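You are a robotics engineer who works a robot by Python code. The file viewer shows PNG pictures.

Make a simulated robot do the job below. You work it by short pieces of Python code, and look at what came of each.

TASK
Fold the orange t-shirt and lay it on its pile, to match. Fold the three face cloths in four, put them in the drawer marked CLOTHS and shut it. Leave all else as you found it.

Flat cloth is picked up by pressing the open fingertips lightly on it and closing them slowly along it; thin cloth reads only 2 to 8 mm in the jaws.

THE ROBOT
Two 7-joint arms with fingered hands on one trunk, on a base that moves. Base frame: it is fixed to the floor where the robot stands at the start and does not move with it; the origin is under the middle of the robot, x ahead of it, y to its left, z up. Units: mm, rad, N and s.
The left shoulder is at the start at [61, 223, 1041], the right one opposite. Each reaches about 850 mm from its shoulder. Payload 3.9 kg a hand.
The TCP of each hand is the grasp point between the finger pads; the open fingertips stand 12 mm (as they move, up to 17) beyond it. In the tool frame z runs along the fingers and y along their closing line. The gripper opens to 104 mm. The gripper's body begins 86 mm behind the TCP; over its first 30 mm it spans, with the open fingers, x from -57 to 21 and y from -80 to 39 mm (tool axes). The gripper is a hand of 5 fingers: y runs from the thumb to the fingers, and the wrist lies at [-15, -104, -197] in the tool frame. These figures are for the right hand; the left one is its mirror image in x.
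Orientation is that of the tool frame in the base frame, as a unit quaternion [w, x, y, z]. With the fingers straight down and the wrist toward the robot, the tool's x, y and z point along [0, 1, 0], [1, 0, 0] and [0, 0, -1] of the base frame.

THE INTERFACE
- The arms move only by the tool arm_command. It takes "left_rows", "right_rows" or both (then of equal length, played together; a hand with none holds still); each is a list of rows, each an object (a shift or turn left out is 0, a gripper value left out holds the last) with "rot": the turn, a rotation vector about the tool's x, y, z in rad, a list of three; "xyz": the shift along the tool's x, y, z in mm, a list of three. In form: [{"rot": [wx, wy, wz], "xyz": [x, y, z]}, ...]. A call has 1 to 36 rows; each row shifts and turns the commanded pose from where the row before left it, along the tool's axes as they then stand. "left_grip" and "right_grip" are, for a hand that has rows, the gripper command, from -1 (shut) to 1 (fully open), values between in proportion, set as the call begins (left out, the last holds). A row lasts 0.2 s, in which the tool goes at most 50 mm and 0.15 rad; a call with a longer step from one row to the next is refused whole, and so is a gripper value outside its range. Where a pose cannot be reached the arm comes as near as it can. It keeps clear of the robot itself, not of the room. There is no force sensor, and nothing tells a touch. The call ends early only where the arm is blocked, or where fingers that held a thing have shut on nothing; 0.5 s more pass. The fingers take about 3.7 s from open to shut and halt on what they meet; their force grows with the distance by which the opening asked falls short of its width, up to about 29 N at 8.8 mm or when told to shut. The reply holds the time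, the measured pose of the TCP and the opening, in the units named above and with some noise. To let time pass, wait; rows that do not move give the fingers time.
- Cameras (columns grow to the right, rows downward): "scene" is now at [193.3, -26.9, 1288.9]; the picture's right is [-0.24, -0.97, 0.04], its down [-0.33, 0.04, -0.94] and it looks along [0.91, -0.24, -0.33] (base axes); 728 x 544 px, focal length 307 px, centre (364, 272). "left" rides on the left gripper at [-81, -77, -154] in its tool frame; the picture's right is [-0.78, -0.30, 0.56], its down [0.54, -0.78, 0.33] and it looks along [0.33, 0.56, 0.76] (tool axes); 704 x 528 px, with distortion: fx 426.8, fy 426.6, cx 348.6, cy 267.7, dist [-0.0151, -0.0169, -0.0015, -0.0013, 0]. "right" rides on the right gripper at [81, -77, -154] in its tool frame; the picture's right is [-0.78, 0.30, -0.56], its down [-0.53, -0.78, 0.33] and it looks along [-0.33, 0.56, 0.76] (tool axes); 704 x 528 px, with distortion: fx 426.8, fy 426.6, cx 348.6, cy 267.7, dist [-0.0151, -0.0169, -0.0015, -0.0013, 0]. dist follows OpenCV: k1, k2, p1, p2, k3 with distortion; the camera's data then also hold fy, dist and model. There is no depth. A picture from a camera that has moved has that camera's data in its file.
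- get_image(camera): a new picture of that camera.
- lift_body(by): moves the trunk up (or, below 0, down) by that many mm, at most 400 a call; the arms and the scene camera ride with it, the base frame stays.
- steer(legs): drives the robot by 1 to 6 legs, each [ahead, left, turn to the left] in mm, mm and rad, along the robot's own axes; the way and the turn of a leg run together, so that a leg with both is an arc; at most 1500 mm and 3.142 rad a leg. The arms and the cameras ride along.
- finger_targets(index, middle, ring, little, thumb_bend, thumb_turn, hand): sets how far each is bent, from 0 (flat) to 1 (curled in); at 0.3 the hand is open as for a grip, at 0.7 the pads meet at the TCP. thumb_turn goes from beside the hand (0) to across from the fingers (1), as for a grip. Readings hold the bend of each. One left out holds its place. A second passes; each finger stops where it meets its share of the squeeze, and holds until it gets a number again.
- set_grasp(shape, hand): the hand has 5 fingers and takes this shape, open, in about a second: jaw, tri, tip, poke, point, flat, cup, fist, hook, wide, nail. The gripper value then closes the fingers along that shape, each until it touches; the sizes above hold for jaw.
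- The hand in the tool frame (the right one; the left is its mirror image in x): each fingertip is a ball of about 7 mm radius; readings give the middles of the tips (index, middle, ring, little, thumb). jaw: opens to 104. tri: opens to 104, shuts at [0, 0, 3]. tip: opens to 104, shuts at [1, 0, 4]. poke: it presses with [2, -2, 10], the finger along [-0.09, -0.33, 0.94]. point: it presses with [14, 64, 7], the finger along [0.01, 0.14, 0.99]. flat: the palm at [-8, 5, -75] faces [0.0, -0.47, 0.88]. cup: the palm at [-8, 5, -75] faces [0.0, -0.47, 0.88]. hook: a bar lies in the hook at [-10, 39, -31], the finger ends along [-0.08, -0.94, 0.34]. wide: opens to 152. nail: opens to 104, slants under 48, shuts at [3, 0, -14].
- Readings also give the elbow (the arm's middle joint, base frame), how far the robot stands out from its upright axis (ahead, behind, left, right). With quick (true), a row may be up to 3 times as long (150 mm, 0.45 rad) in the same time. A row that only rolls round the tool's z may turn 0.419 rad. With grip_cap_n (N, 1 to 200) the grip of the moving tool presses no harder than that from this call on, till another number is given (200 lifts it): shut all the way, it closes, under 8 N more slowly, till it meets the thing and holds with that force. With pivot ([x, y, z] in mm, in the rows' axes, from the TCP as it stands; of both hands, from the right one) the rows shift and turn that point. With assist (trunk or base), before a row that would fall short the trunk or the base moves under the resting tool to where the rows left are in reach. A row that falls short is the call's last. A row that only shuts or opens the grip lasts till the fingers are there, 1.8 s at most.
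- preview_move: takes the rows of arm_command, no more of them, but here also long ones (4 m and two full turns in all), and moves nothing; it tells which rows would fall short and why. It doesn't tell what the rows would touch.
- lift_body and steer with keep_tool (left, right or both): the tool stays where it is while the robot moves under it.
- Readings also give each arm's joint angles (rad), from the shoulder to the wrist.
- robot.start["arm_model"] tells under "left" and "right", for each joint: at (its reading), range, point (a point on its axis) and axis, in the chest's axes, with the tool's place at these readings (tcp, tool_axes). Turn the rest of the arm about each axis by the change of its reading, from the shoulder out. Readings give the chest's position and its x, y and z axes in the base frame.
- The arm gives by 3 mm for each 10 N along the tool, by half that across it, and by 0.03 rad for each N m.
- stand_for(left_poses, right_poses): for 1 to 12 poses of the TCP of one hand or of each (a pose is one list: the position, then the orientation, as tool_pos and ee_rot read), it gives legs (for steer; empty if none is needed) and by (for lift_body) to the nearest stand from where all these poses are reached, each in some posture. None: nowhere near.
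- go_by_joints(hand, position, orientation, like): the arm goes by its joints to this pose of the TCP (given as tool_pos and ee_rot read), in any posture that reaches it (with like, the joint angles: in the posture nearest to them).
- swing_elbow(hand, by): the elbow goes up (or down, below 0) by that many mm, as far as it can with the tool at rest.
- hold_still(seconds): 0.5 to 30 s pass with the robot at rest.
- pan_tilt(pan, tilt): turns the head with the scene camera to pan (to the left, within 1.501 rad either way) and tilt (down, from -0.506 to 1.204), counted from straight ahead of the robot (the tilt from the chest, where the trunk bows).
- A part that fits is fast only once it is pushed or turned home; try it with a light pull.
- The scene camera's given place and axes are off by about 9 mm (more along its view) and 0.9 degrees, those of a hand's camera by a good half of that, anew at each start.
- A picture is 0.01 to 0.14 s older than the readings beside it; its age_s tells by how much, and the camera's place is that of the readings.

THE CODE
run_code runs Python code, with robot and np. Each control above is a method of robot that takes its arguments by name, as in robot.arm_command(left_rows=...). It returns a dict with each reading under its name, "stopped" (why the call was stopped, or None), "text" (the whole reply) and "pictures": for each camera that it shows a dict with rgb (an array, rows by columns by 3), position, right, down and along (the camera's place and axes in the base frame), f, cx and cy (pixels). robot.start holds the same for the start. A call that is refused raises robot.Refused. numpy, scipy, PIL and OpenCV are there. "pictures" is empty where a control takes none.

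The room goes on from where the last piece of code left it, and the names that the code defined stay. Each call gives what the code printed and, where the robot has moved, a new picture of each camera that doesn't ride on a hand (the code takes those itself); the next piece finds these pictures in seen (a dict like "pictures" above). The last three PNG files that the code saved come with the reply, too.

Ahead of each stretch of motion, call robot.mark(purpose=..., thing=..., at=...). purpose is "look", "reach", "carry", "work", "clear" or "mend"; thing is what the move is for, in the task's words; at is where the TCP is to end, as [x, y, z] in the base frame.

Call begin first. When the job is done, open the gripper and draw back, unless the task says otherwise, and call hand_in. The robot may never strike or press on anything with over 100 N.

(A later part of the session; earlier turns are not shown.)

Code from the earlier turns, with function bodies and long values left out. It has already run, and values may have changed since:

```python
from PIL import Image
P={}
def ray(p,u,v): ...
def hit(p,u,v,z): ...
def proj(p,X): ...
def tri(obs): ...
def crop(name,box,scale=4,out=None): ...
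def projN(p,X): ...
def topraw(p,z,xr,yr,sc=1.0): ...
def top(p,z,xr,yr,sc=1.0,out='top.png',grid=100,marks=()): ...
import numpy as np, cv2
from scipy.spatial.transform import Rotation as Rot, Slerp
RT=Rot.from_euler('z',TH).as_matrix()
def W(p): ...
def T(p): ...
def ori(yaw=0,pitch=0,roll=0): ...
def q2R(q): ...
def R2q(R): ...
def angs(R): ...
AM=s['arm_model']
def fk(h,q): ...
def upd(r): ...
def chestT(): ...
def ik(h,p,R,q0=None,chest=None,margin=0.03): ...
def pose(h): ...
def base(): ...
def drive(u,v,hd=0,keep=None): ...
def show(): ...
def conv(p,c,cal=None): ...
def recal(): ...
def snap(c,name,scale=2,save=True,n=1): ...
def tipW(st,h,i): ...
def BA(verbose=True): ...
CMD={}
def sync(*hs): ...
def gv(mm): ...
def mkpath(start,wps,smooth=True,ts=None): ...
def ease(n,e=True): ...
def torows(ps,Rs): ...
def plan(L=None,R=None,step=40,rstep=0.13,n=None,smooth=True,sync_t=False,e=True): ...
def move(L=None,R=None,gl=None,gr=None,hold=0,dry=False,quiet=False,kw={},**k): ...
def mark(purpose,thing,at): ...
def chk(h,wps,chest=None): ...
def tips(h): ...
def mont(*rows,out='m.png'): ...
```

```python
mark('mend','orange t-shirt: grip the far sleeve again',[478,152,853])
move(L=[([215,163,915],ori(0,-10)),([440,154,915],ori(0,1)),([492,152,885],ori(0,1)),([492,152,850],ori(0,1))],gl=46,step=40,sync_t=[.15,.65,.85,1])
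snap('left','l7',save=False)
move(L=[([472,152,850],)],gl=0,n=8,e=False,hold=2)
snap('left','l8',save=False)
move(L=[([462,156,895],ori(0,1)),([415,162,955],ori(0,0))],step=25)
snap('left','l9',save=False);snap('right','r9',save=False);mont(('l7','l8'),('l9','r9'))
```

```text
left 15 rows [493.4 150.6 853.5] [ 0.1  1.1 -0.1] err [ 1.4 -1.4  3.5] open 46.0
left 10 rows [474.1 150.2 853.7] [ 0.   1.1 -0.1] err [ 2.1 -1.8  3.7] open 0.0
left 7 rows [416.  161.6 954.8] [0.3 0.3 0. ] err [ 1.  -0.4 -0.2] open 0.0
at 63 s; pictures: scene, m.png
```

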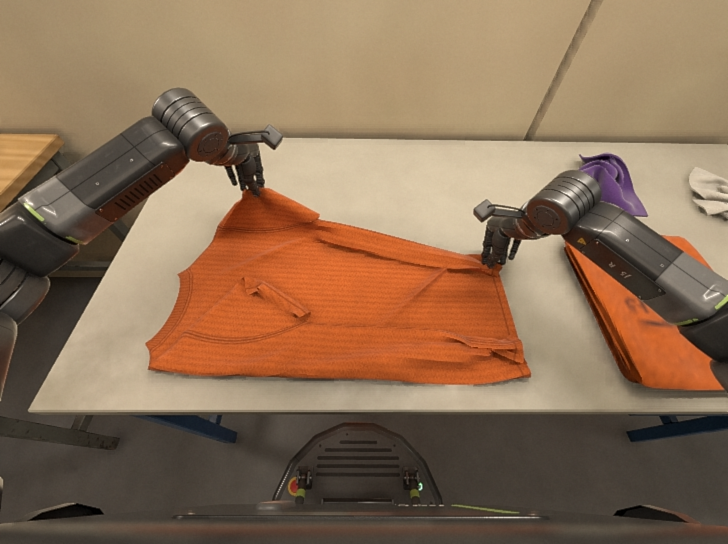

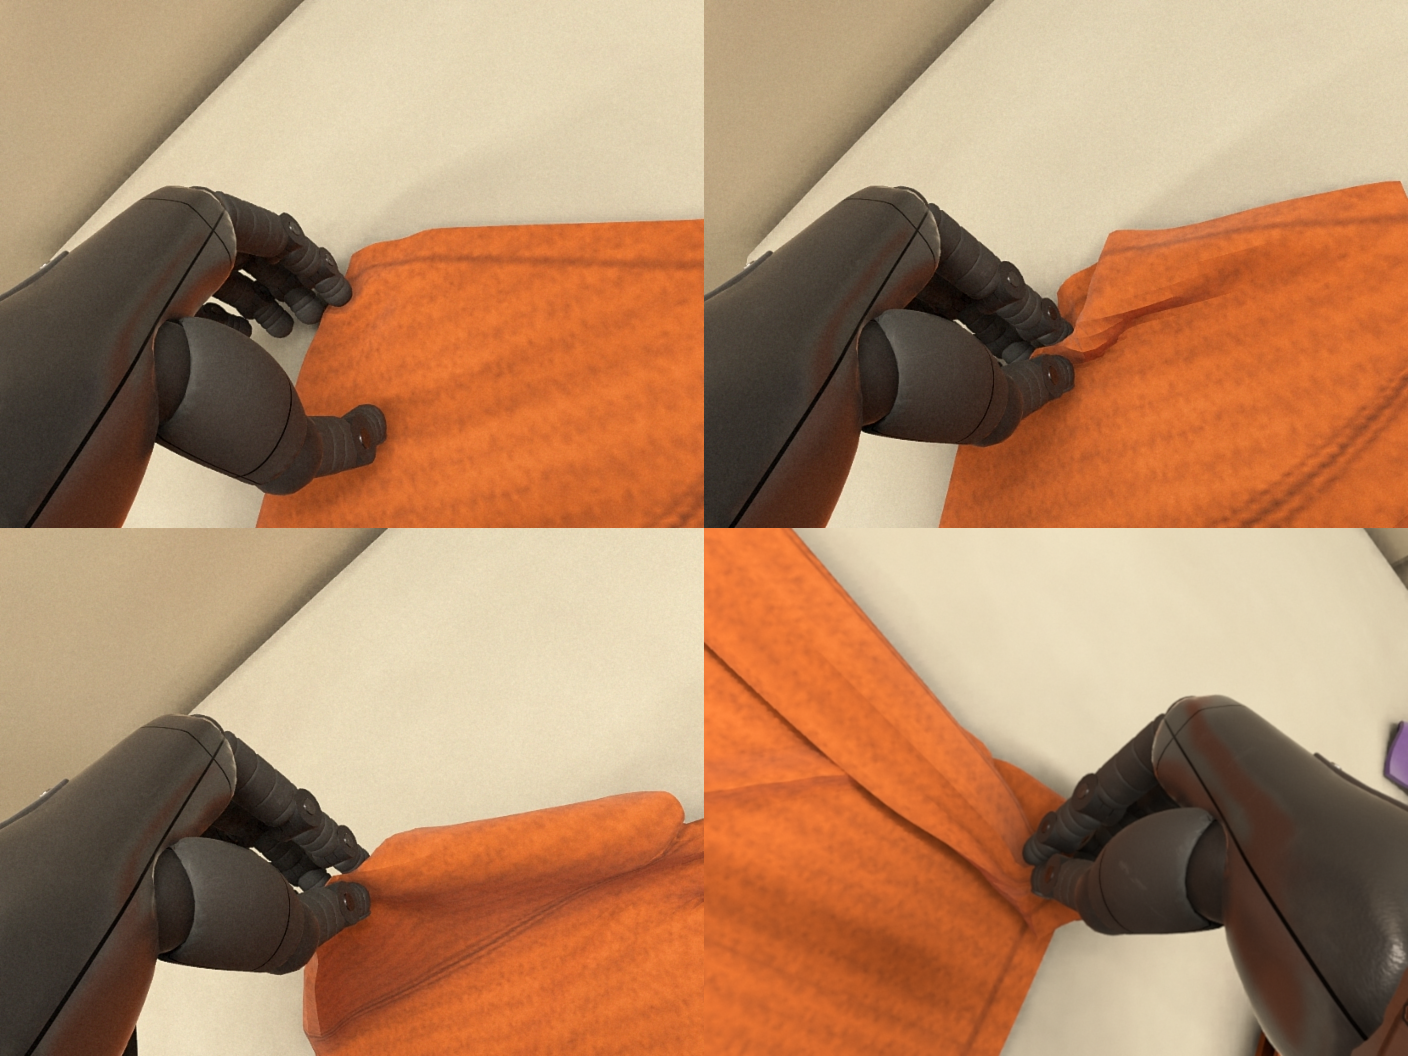

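```python
mark('work','orange t-shirt: fold the far side in',[200,170,880])
move(L=[([345,168,985],ori(0,-3)),([262,170,960],ori(0,-8)),([212,170,912],ori(0,-12)),([200,170,880],ori(0,-14))],step=28,sync_t=[.27,.6,.85,1])
snap('left','l7',save=False);snap('right','r7',save=False);mont(('l7','r7'))
snap('scene','s9',save=False,n=2)
top('s9',848,(-50,600),(-600,500),1.3,'t0.png',50);
```

```text
left 13 rows [200.7 169.6 878.6] [  0.2 -13.8  -0. ] err [ 0.7 -0.4 -1.4] open 0.0
at 66 s; pictures: scene, m.png, t0.png
```

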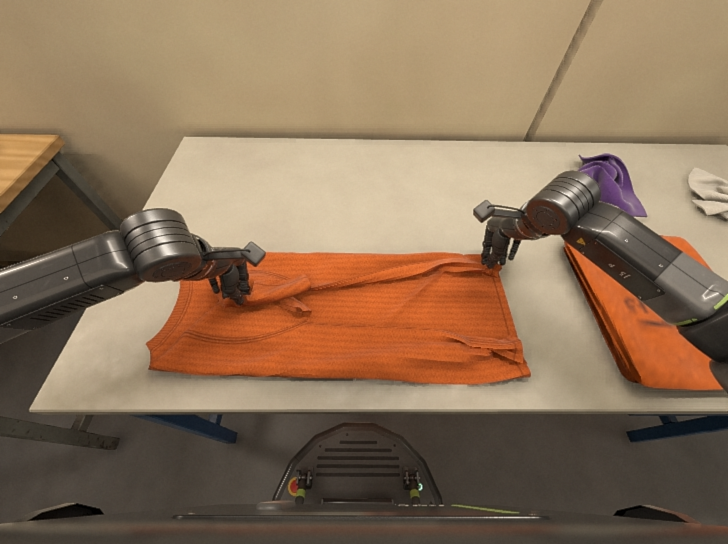

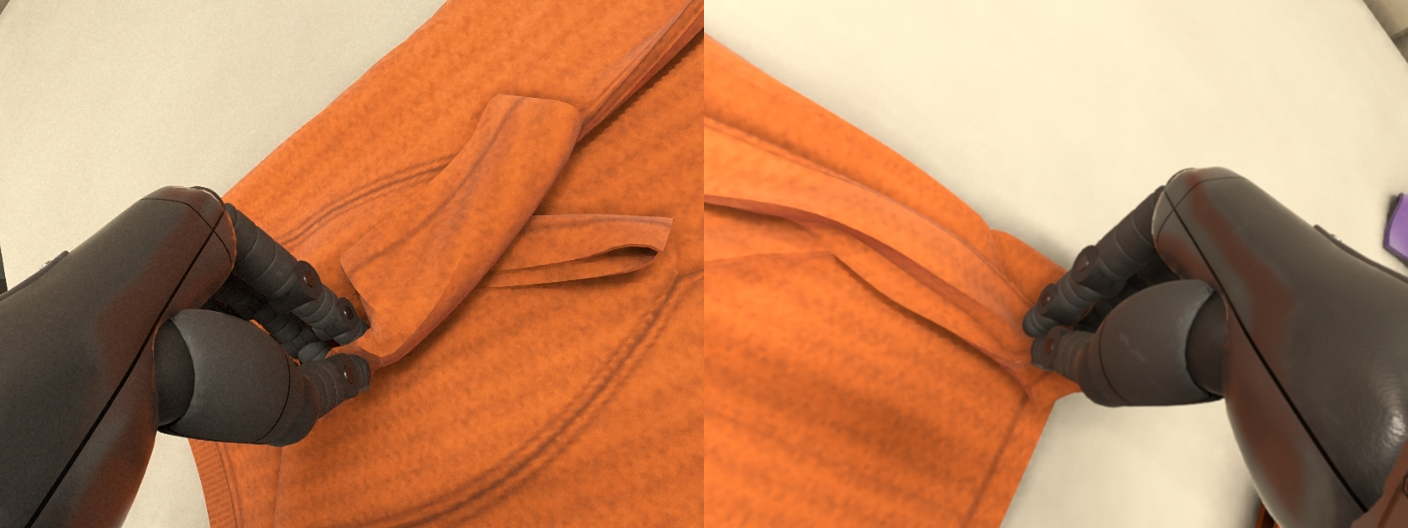

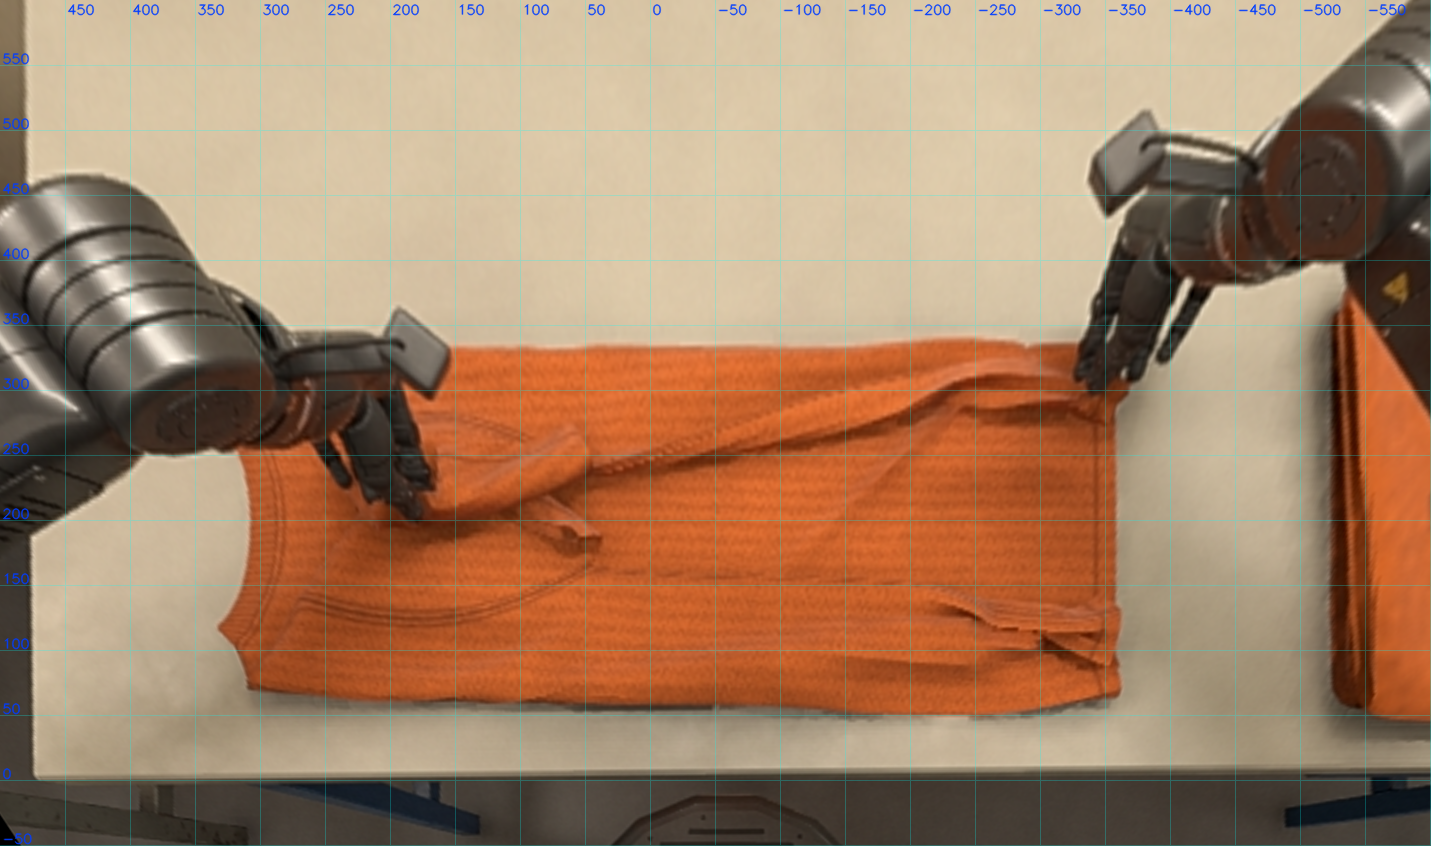

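```python
mark('work','orange t-shirt: let go and stroke the edge flat',[120,168,868])
move(L=[([202,166,872],ori(0,-16))],R=[([296,-330,866],ori(0,-16))],gl=30,gr=30,n=5)
move(L=[([192,166,868],ori(0,-17)),([130,166,867],ori(0,-20))],R=[([286,-330,864],ori(0,-17)),([228,-330,863.5],ori(0,-20))],step=16,sync_t=[.15,1])
mark('clear','orange t-shirt',[170,200,930])
move(L=[([130,170,895],ori(0,-17)),([200,215,935],ori(-15,-8))],R=[([226,-328,895],ori(0,-17)),([215,-260,940],ori(0,-8))],step=30)
snap('scene','s9',n=2)
top('s9',848,(-50,600),(-600,500),1.3,'t0.png',50);
```

```text
left 5 rows [203.5 166.3 871.2] [ -0.  -15.6   0.1] err [ 1.5  0.3 -0.8] open 31.3
right 5 rows [ 295.1 -329.7  866.4] [  0.  -15.9  -0.1] err [-0.9  0.3  0.4] open 30.3
left 6 rows [130.8 165.7 866.8] [  0.1 -19.8   0. ] err [ 0.8 -0.3 -0.2] open 29.5
right 6 rows [ 227.1 -329.7  863.8] [ -0.1 -19.8  -0.2] err [-0.9  0.3  0.3] open 30.3
left 7 rows [200.3 214.8 934.4] [-14.8  -8.    0. ] err [ 0.3 -0.2 -0.6] open 31.3
right 7 rows [ 214.3 -259.2  940.1] [-0.2 -8.  -0.2] err [-0.7  0.8  0.1] open 30.3
at 72 s; pictures: scene, s9.png, t0.png
```

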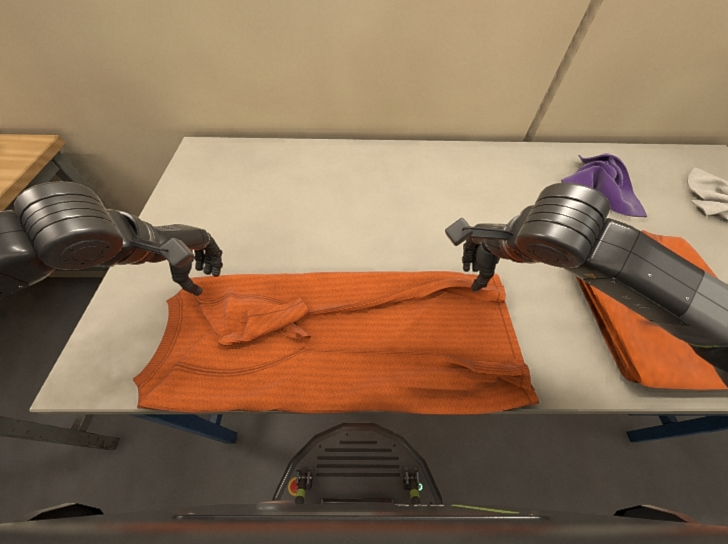

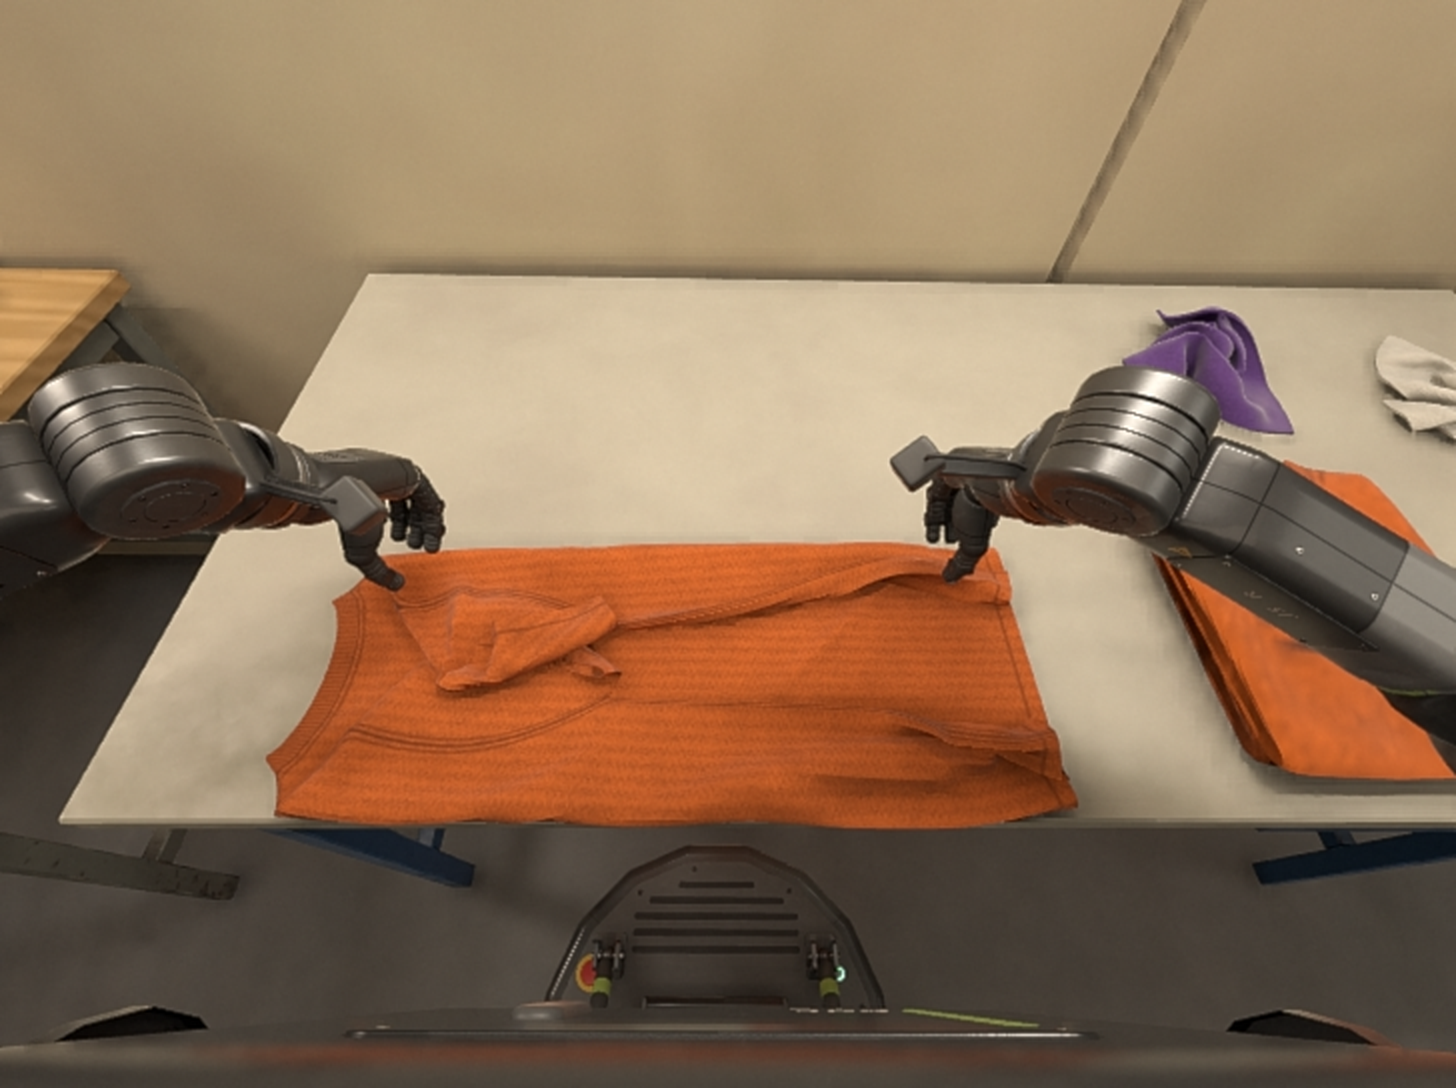

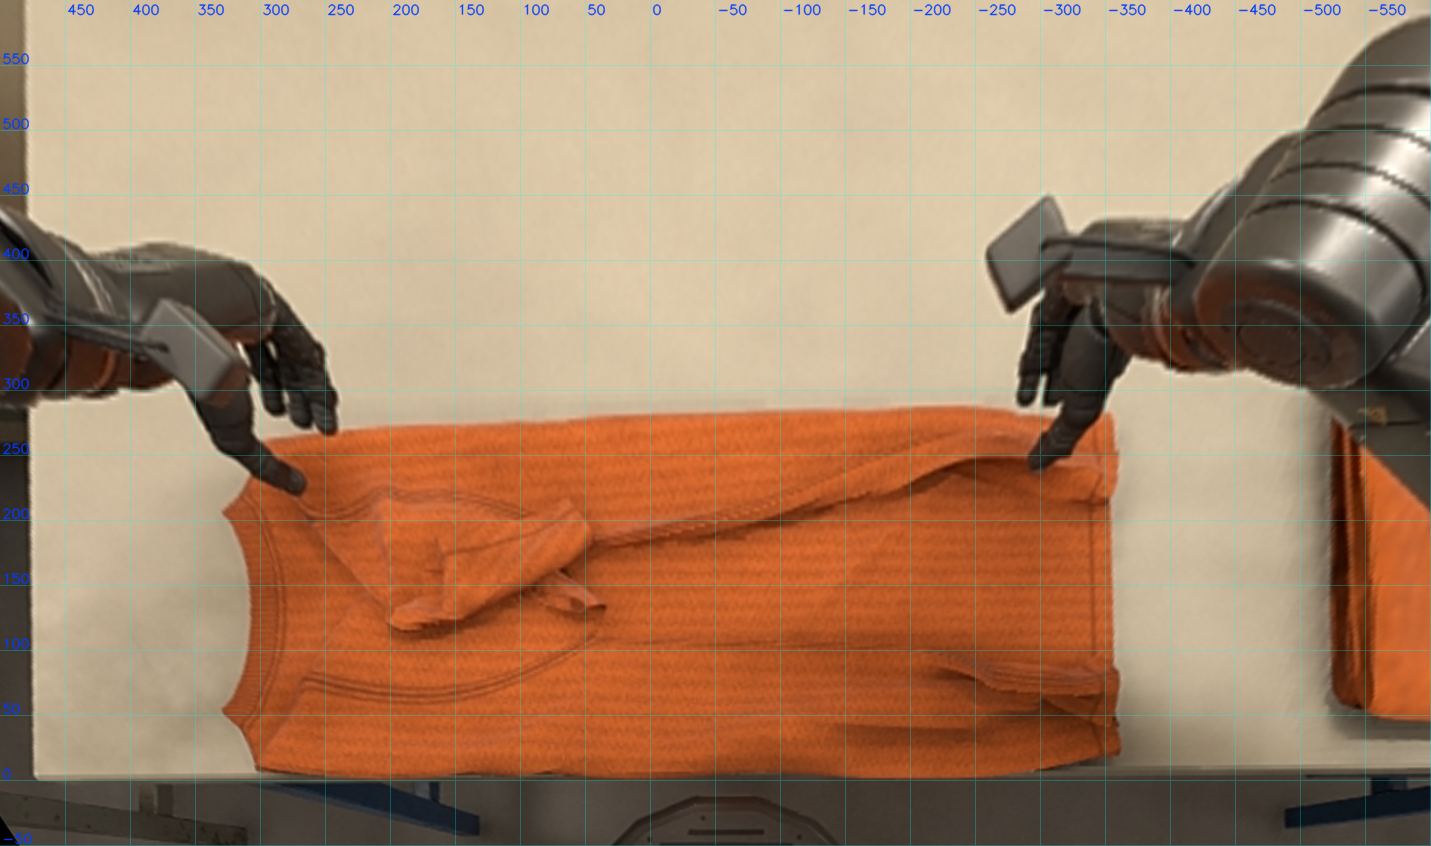

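```python
def chest_at(u,v,hd,z=1202,dx=-20,pit=1.3):
    Rz=Rot.from_euler('z',hd,degrees=True).as_matrix()
    return np.array([u,v,z])+Rz@np.array([dx,0,0]), Rz@Rot.from_euler('y',pit,degrees=True).as_matrix()
def trace(h,wps,chest=None,q=None,pr=False):
    worst=0;mm=9;rg=np.array(AM[h]['range']);out=[]
    c,C=chest or chestT()
    for p,R_ in wps:
        q,e,er=ik(h,p,R_,q,chest); worst=max(worst,e+er*100); m=np.minimum(q-rg[:,0],rg[:,1]-q); mm=min(mm,m.min())
        pts=fk(h,q)[2]; out.append((c+C@pts[3],c+C@pts[5]))
        if pr: print(h,np.array(p),'e %.1f %.3f'%(e,er),np.round(q,2).tolist(),'elb',out[-1][0],'wr',out[-1][1])
    return round(worst,1),round(mm,2)
ang=np.linspace(0,np.pi,9)
def arc(u,yaw): return [([u,-20-300*np.cos(a),856+250*np.sin(a)],ori(yaw)) for a in ang]
for b in[(-180,-60,0),(-220,-20,0),(-220,30,-10),(-200,80,-20),(-200,130,-30)]:
    for y in(90,70):
        print(b,y,trace('left',arc(255,-y),chest_at(*b)),trace('right',arc(42,y),chest_at(*b)),'| swapped',trace('left',arc(42,-y),chest_at(b[0],-40-b[1],-b[2])),trace('right',arc(255,y),chest_at(b[0],-40-b[1],-b[2])))
```

```text
(-180, -60, 0) 90 (np.float64(0.0), np.float64(0.09)) (np.float64(122.2), np.float64(0.03)) | swapped (np.float64(17.2), np.float64(0.03)) (np.float64(169.1), np.float64(0.03))
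(-180, -60, 0) 70 (np.float64(0.0), np.float64(0.15)) (np.float64(86.2), np.float64(0.03)) | swapped (np.float64(41.3), np.float64(0.03)) (np.float64(112.8), np.float64(0.03))
(-220, -20, 0) 90 (np.float64(35.3), np.float64(0.03)) (np.float64(141.1), np.float64(0.03)) | swapped (np.float64(0.0), np.float64(0.1)) (np.float64(137.3), np.float64(0.03))
(-220, -20, 0) 70 (np.float64(20.4), np.float64(0.03)) (np.float64(94.4), np.float64(0.03)) | swapped (np.float64(4.2), np.float64(0.03)) (np.float64(97.1), np.float64(0.03))
(-220, 30, -10) 90 (np.float64(27.8), np.float64(0.03)) (np.float64(163.0), np.float64(0.03)) | swapped (np.float64(0.0), np.float64(0.11)) (np.float64(134.6), np.float64(0.03))
(-220, 30, -10) 70 (np.float64(13.5), np.float64(0.03)) (np.float64(113.7), np.float64(0.03)) | swapped (np.float64(0.0), np.float64(0.11)) (np.float64(79.2), np.float64(0.03))
(-200, 80, -20) 90 (np.float64(15.0), np.float64(0.03)) (np.float64(214.0), np.float64(0.03)) | swapped (np.float64(0.0), np.float64(0.13)) (np.float64(115.8), np.float64(0.03))
(-200, 80, -20) 70 (np.float64(1.9), np.float64(0.03)) (np.float64(138.7), np.float64(0.03)) | swapped (np.float64(0.0), np.float64(0.14)) (np.float64(59.3), np.float64(0.03))
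(-200, 130, -30) 90 (np.float64(15.4), np.float64(0.03)) (np.float64(180.9), np.float64(0.03)) | swapped (np.float64(0.0), np.float64(0.12)) (np.float64(301.6), np.float64(0.03))
(-200, 130, -30) 70 (np.float64(1.6), np.float64(0.03)) (np.float64(164.8), np.float64(0.03)) | swapped (np.float64(0.0), np.float64(0.17)) (np.float64(301.7), np.float64(0.03))
at 72 s; pictures: none, as the robot has not moved
```

```python
QN=[1.0,0.8,-1.0,1.7,0.7,-1.3,0.8]
for b in[(-178,-61,0),(-200,-40,0),(-220,-20,0),(-200,0,-10)]:
    for y in(90,70):
        print(b,y,trace('left',arc(255,-y),chest_at(*b)),trace('right',arc(42,y),chest_at(*b),QN))
trace('left',arc(255,-80),pr=True);trace('right',arc(42,80),q=QN,pr=True)
```

```text
(-178, -61, 0) 90 (np.float64(0.0), np.float64(0.1)) (np.float64(17.0), np.float64(0.03))
(-178, -61, 0) 70 (np.float64(0.0), np.float64(0.16)) (np.float64(42.5), np.float64(0.03))
(-200, -40, 0) 90 (np.float64(11.6), np.float64(0.03)) (np.float64(0.0), np.float64(0.03))
(-200, -40, 0) 70 (np.float64(0.0), np.float64(0.04)) (np.float64(20.4), np.float64(0.03))
(-220, -20, 0) 90 (np.float64(35.3), np.float64(0.03)) (np.float64(0.0), np.float64(0.1))
(-220, -20, 0) 70 (np.float64(20.4), np.float64(0.03)) (np.float64(4.1), np.float64(0.03))
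(-200, 0, -10) 90 (np.float64(0.0), np.float64(0.04)) (np.float64(2.1), np.float64(0.03))
(-200, 0, -10) 70 (np.float64(0.0), np.float64(0.14)) (np.float64(2.4), np.float64(0.03))
left [ 255. -320.  856.] e 0.0 0.000 [1.13, -0.28, -1.36, 0.92, 1.2, -0.93, -0.31] elb [ 113.3   54.8 1068.7] wr [ 251.7 -214.4 1053.2]
left [ 255.  -297.2  951.7] e 0.0 0.000 [1.27, -0.18, -1.29, 1.15, 1.24, -1.1, -0.17] elb [ 138.6   86.6 1107.6] wr [ 251.7 -191.6 1148.9]
left [ 255.  -232.1 1032.8] e 0.0 0.000 [1.37, 0.0, -1.19, 1.39, 1.34, -1.25, -0.1] elb [ 155.5  146.1 1139.1] wr [ 251.7 -126.5 1230. ]
left [ 255.  -134.8 1087. ] e 0.0 0.000 [1.42, 0.24, -1.08, 1.6, 1.47, -1.38, -0.11] elb [ 152.6  226.7 1155.6] wr [ 251.7  -29.2 1284.2]
left [ 255.  -20. 1106.] e 0.0 0.000 [1.38, 0.53, -0.96, 1.74, 1.62, -1.47, -0.23] elb [ 121.3  314.5 1153.4] wr [ 251.7   85.6 1303.2]
left [ 255.    94.8 1087. ] e 0.0 0.000 [1.27, 0.8, -0.86, 1.78, 1.75, -1.5, -0.46] elb [  63.9  389.5 1139.8] wr [ 251.7  200.4 1284.2]
left [ 255.   192.1 1032.8] e 0.0 0.000 [1.1, 1.02, -0.81, 1.73, 1.82, -1.47, -0.76] elb [   1.9  435.7 1127.8] wr [ 251.7  297.8 1230. ]
left [255.  257.2 951.7] e 0.0 0.000 [0.92, 1.12, -0.82, 1.61, 1.85, -1.37, -1.05] elb [ -36.   452.1 1114.8] wr [ 251.7  362.8 1148.8]
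left [255. 280. 856.] e 0.0 0.000 [0.76, 1.08, -0.86, 1.46, 1.84, -1.24, -1.27] elb [ -43.6  445.5 1086.9] wr [ 251.7  385.7 1053.2]
right [  42. -320.  856.] e 0.0 0.000 [0.72, 1.6, -1.34, 2.32, 1.71, -0.62, -0.96] elb [-153.4 -610.4 1197.2] wr [  38.7 -425.5 1053.2]
right [  42.  -297.2  951.7] e 0.0 0.000 [0.88, 1.67, -1.14, 2.48, 1.83, -0.83, -0.76] elb [-170.6 -610.2 1219.4] wr [  38.7 -402.7 1148.9]
right [  42.  -232.1 1032.8] e 19.5 0.047 [2.54, 1.31, -2.47, 2.48, 2.06, -0.85, -0.49] elb [ -96.3 -595.9 1271.5] wr [  67.7 -344.2 1231.4]
right [  42.  -134.8 1087. ] e 12.5 0.030 [2.44, 0.87, -2.09, 2.48, 2.07, -0.66, -0.02] elb [  -9.6 -521.9 1364.6] wr [  56.5 -235.8 1289.8]
right [  42.  -20. 1106.] e 0.0 0.000 [2.53, 0.4, -2.02, 2.37, 1.98, -0.41, 0.39] elb [  24.2 -391.4 1447.8] wr [  38.7 -125.5 1303.2]
right [  42.    94.8 1087. ] e 0.0 0.000 [2.46, 0.0, -1.94, 2.1, 1.82, -0.36, 0.69] elb [  50.6 -264.4 1449.5] wr [  38.7  -10.7 1284.2]
right [  42.   192.1 1032.8] e 0.0 0.000 [2.3, -0.31, -1.93, 1.8, 1.64, -0.39, 0.86] elb [  71.2 -163.8 1397.4] wr [  38.7   86.7 1230. ]
right [ 42.  257.2 951.7] e 3.7 0.008 [1.33, -0.37, -1.57, 1.55, 0.99, -1.09, 0.58] elb [ 122.8 -144.3 1126.5] wr [  40.3  146.5 1147.7]
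right [ 42. 280. 856.] e 13.1 0.030 [0.95, -0.37, -1.57, 1.4, 0.71, -1.05, 0.39] elb [  74.2 -144.5 1025.2] wr [  41.   155.8 1049. ]
at 72 s; pictures: none, as the robot has not moved
```

```python
mark('reach','orange t-shirt, hem corners',[250,-314,855])
r=drive(-300,-200); sync()
q,e,er=ik('right',[42,-318,945],ori(85),QN); print(np.round(q,2).tolist(),e,er)
def goj(h,p,R_,like=None):
    a=dict(hand=h,position=W(p).tolist(),orientation=R2q(RT@R_))
    if like is not None: a['like']=[float(x) for x in like]
    r=upd(robot.go_by_joints(**a)); CMD[h]=(np.array(p,float),R_); return r
try:
    r=goj('right',[42,-318,945],ori(85),q)
except robot.Refused as ex: print('refused',ex)
show()
```

```text
base [-297.  -197.    -0.1] None
[0.85, 0.88, -0.89, 2.13, 1.49, -1.27, -0.44] 0.0005354628240918895 2.4836774805509133e-06
left [ 81.   74.6 934.3] [-14.9  -8.1  -0.1] open 31.3 q [0.94, 1.29, -1.06, 2.23, 1.05, -1.18, 0.7] elb [-192.9  331.8 1145. ]
right [  41.7 -317.   944.6] [85.  -0.1 -0. ] open 30.3 q [0.85, 0.89, -0.89, 2.15, 1.49, -1.27, -0.43] elb [-112.7 -667.9 1064. ]
base [-297.  -197.    -0.1] chest [-323.3 -200.2 1202.5] pitch 1.3 trunk [-317.0, 74.0] t 79.7 None
at 80 s; pictures: scene
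```

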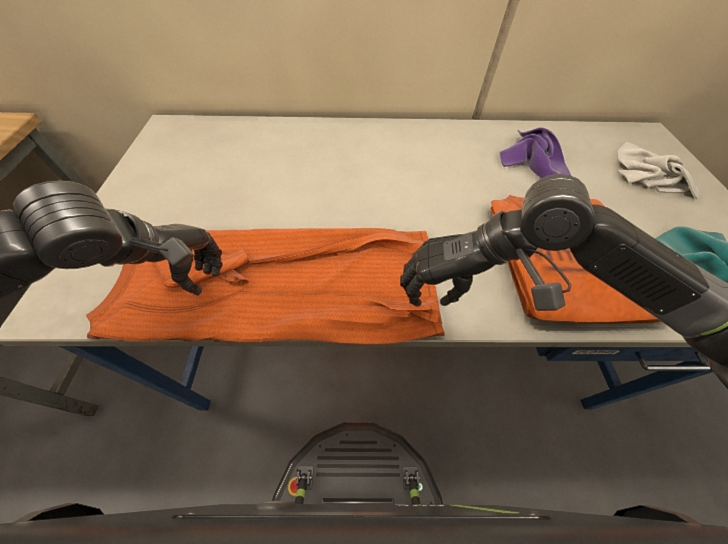

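```python
move(L=[([215,-130,940],ori(-55,-2)),([250,-290,925],ori(-80,1)),([250,-314,890],ori(-82,1))],R=[([42,-318,935],ori(85,0)),([41,-317,915],ori(85,1)),([40,-317,890],ori(85,1))],gl=52,gr=52,step=45,sync_t=[.5,.85,1])
show()
snap('left','l7',save=False);snap('right','r7',save=False);mont(('l7','r7'))
def tipsT(h): 
    p,R_=pose(h); return p+tips(h)@R_.T
def two(z,xr,yr,names=('l7','r7'),sc=2.,grid=50,marks=None,out='t0.png'):
    mk=list(tipsT('left')[[0,1,4]])+list(tipsT('right')[[0,1,4]]) if marks is None else marks
    Image.fromarray(np.hstack([top(n,z,xr,yr,sc,None,grid,mk) for n in names])).save(out)
snap('scene','s9',save=False)
two(848,(-40,340),(-450,-180),('l7','r7','s9'))
```

```text
left 15 rows [ 251.4 -313.1  889.3] [-81.9   1.1  -0. ] err [ 1.4  0.9 -0.7] open 51.3
right 15 rows [  39.8 -317.   890.6] [85.   1.   0.2] err [-0.2  0.   0.6] open 50.2
left [ 251.4 -313.1  889.3] [-81.9   1.1  -0. ] open 51.3 q [1.21, -0.02, -1.17, 0.85, 1.46, -1.08, -0.75] elb [  22.9   -1.6 1088. ]
right [  39.8 -317.   890.6] [85.   1.   0.2] open 50.2 q [0.74, 0.89, -0.93, 2.1, 1.41, -1.16, -0.52] elb [-130.8 -668.1 1045. ]
base [-297.  -197.    -0.1] chest [-322.2 -202.6 1203. ] pitch 1.3 trunk [-317.0, 74.0] t 83.7 None
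at 84 s; pictures: scene, m.png, t0.png
```

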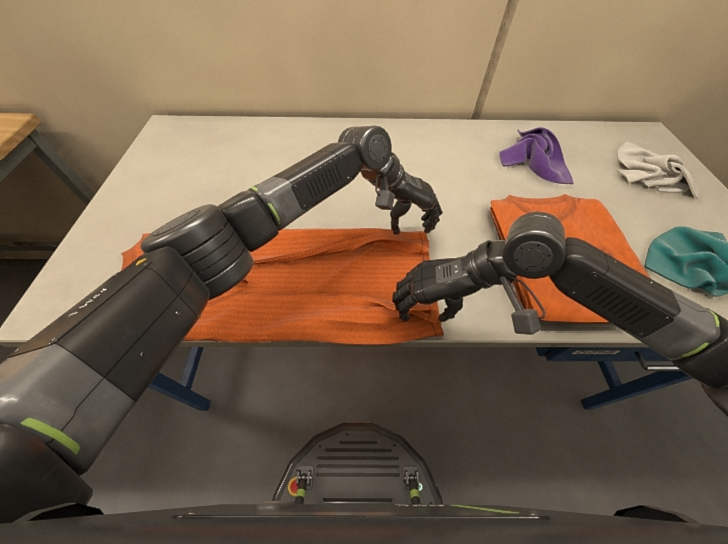

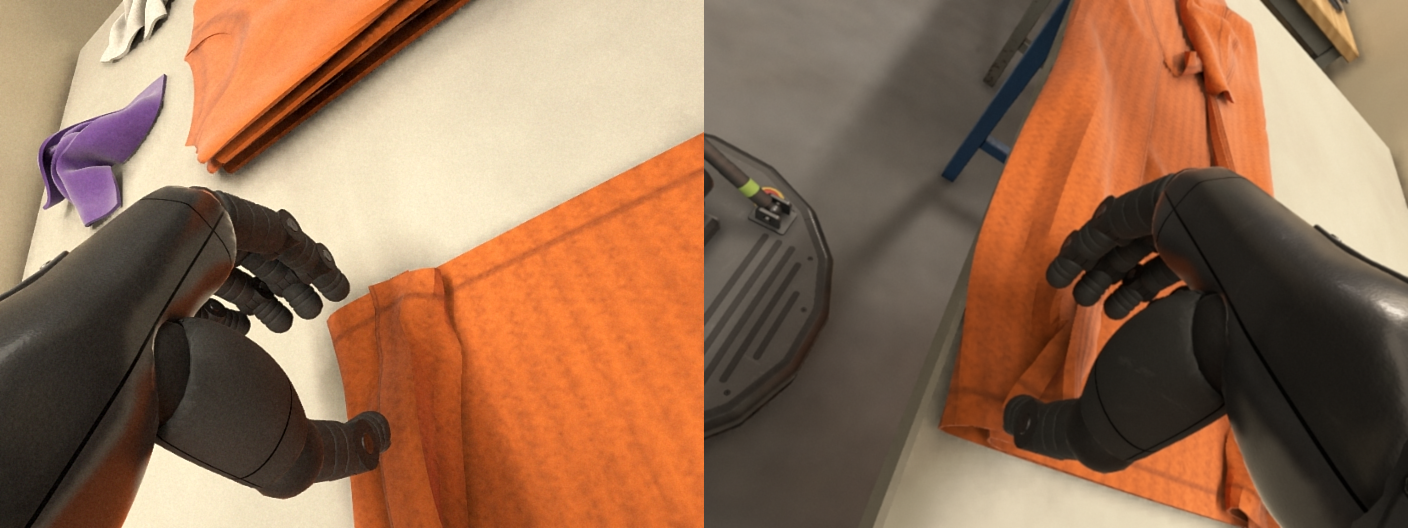

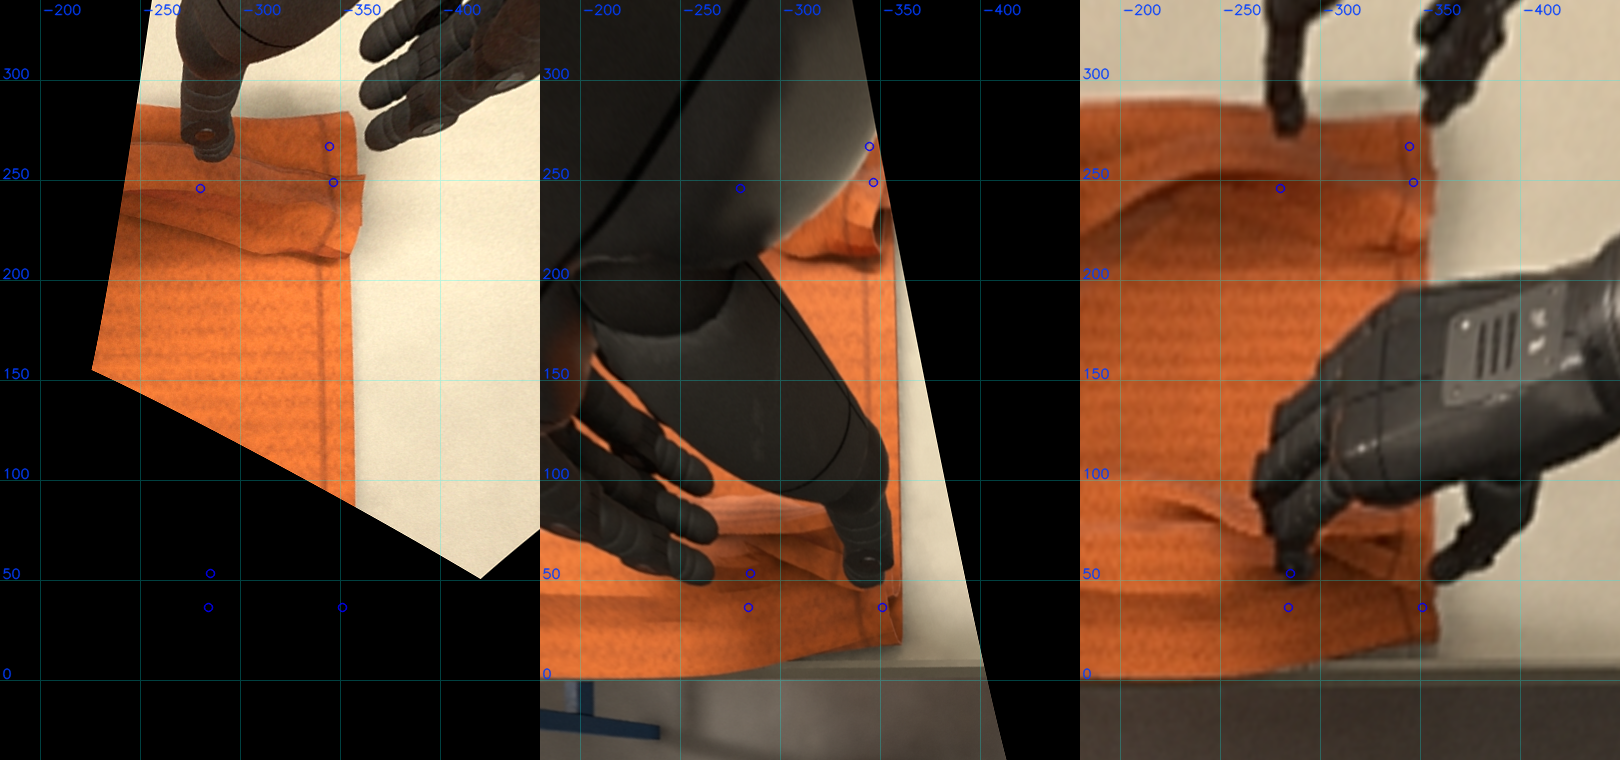

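```python
move(L=[([251,-314,851.5],)],R=[([40,-316,851.5],)],step=14)
mark('work','orange t-shirt: fold the hem up to the shoulders',[251,290,880])
move(L=[([251,-291,851],)],R=[([40,-293,851],)],gl=0,gr=0,n=8,e=False,hold=3)
move(L=[([251,-285,895],),([251,-255,965],)],R=[([40,-287,895],),([40,-257,965],)],step=24)
snap('left','l7',save=False);snap('right','r7',save=False);mont(('l7','r7'))
snap('scene','s9');
```

```text
left 3 rows [ 251.8 -313.6  856.9] [-81.9   1.1   0.2] err [0.8 0.4 5.4] open 51.9
right 3 rows [  39.8 -315.4  855.6] [85.   1.3 -0.1] err [-0.2  0.6  4.1] open 50.9
left 11 rows [ 252.9 -291.7  857.4] [-81.8   1.5   0.3] err [ 1.9 -0.7  6.4] open 0.0
right 11 rows [  40.3 -291.9  855.5] [85.1  1.2 -0.1] err [0.3 1.1 4.5] open 0.0
left 7 rows [ 252.  -254.6  965. ] [-81.8   1.3  -0. ] err [ 1.   0.4 -0. ] open 0.0
right 7 rows [  40.2 -256.7  965.6] [85.   1.   0.3] err [0.2 0.3 0.6] open 0.0
at 90 s; pictures: scene, m.png, s9.png
```

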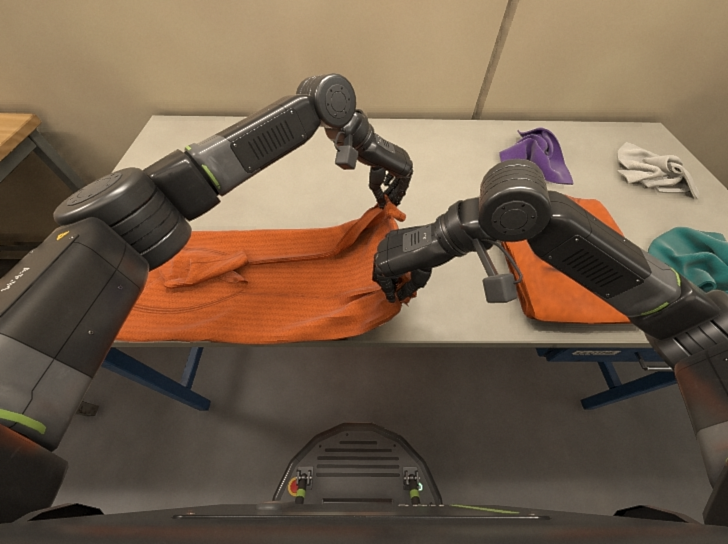

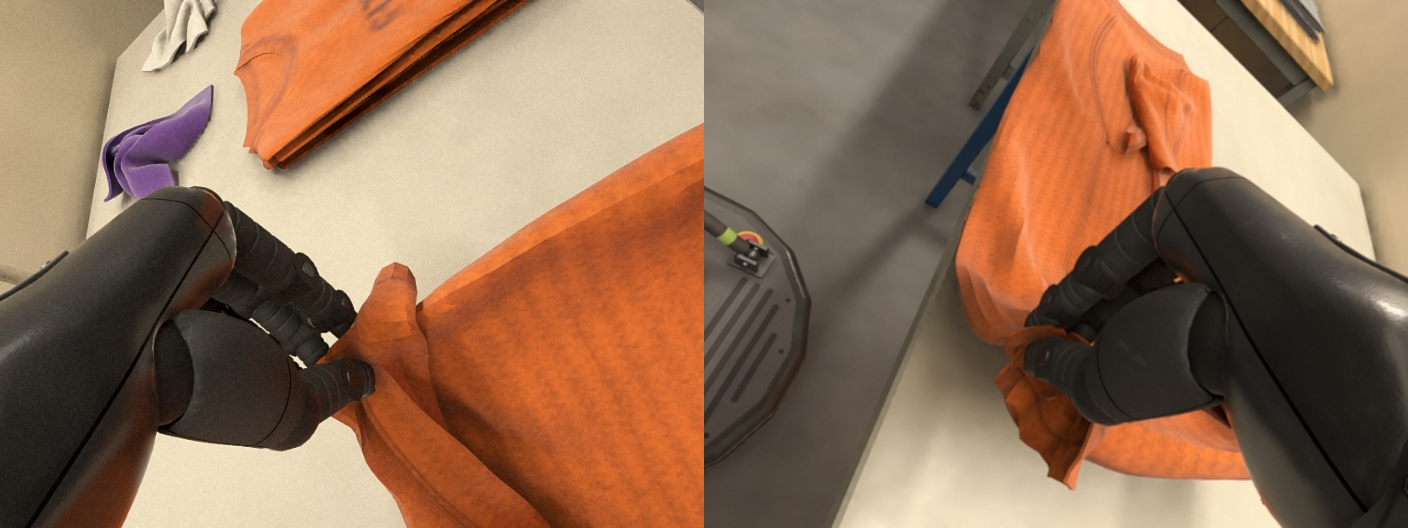

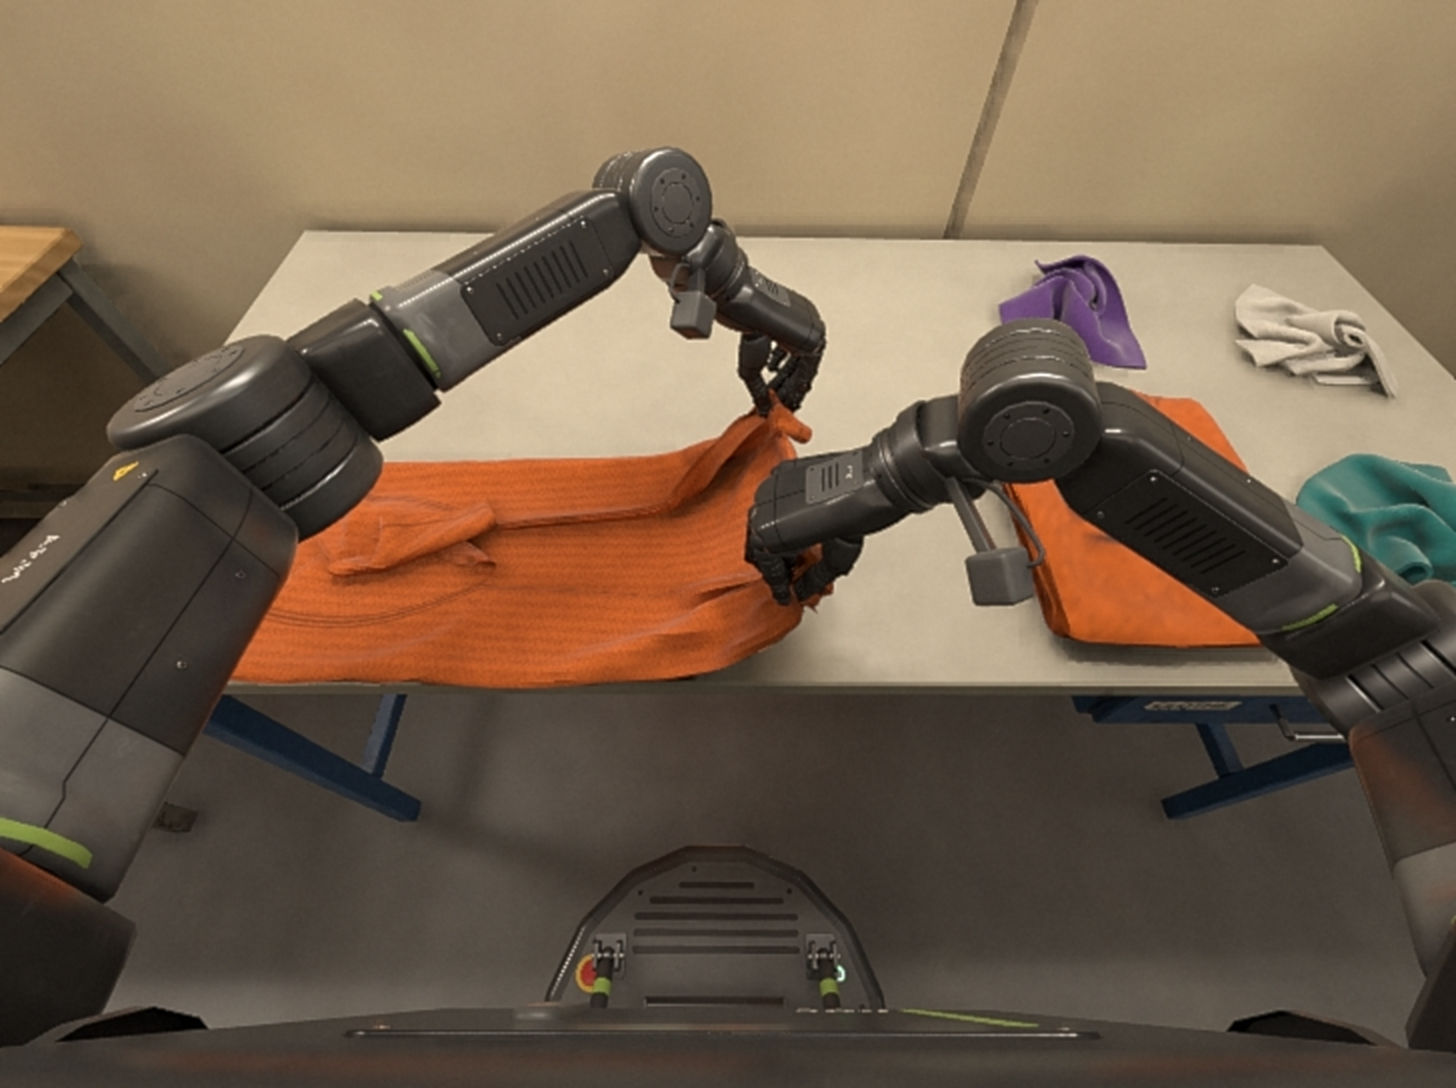

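```python
move(L=[([251,-190,1030],),([251,-120,1065],)],R=[([40,-192,1030],),([40,-122,1065],)],step=35)
r=drive(-297,70); sync(); show()
move(L=[([247,215,1010],ori(-82,-2)),([245,268,935],ori(-82,-5)),([244,282,895],ori(-82,-6))],R=[([36,215,1010],ori(85,3)),([34,270,935],ori(85,6)),([33,285,895],ori(85,7))],step=28,sync_t=[.4,.8,1])
snap('left','l7',save=False);snap('right','r7',save=False);mont(('l7','r7'))
snap('scene','s9');
two(852,(-40,340),(-80,400),('l7','r7','s9'),1.1)
```

```text
left 6 rows [ 252.  -117.8 1064.1] [-81.9   1.4  -0. ] err [ 1.   2.2 -0.9] open 0.0
right 6 rows [  40.5 -119.8 1065.5] [85.   0.9  0.3] err [0.5 2.2 0.5] open 0.0
base [-299.5   65.4    0.3] None
left [ 250.7  150.8 1064.3] [-81.7   1.1  -0. ] open 0.0 q [1.46, 0.48, -1.13, 1.24, 1.76, -1.38, -0.71] elb [  11.2  426.1 1172. ]
right [  39.3  148.1 1065.7] [85.3  1.  -0. ] open 0.0 q [1.25, 0.24, -1.0, 1.96, 1.35, -1.47, 0.07] elb [  24.2 -219.1 1103. ]
base [-299.5   65.4    0.3] chest [-322.    66.1 1202.6] pitch 1.4 trunk [-317.0, 74.0] t 94.4 None
left 11 rows [244.3 281.  896.2] [-81.8  -6.    0.2] err [ 0.3 -1.   1.2] open 0.0
right 11 rows [ 32.7 283.8 894.5] [85.1  6.9 -0.3] err [-0.3 -1.2 -0.5] open 0.0
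at 98 s; pictures: scene, m.png, s9.png, t0.png
```

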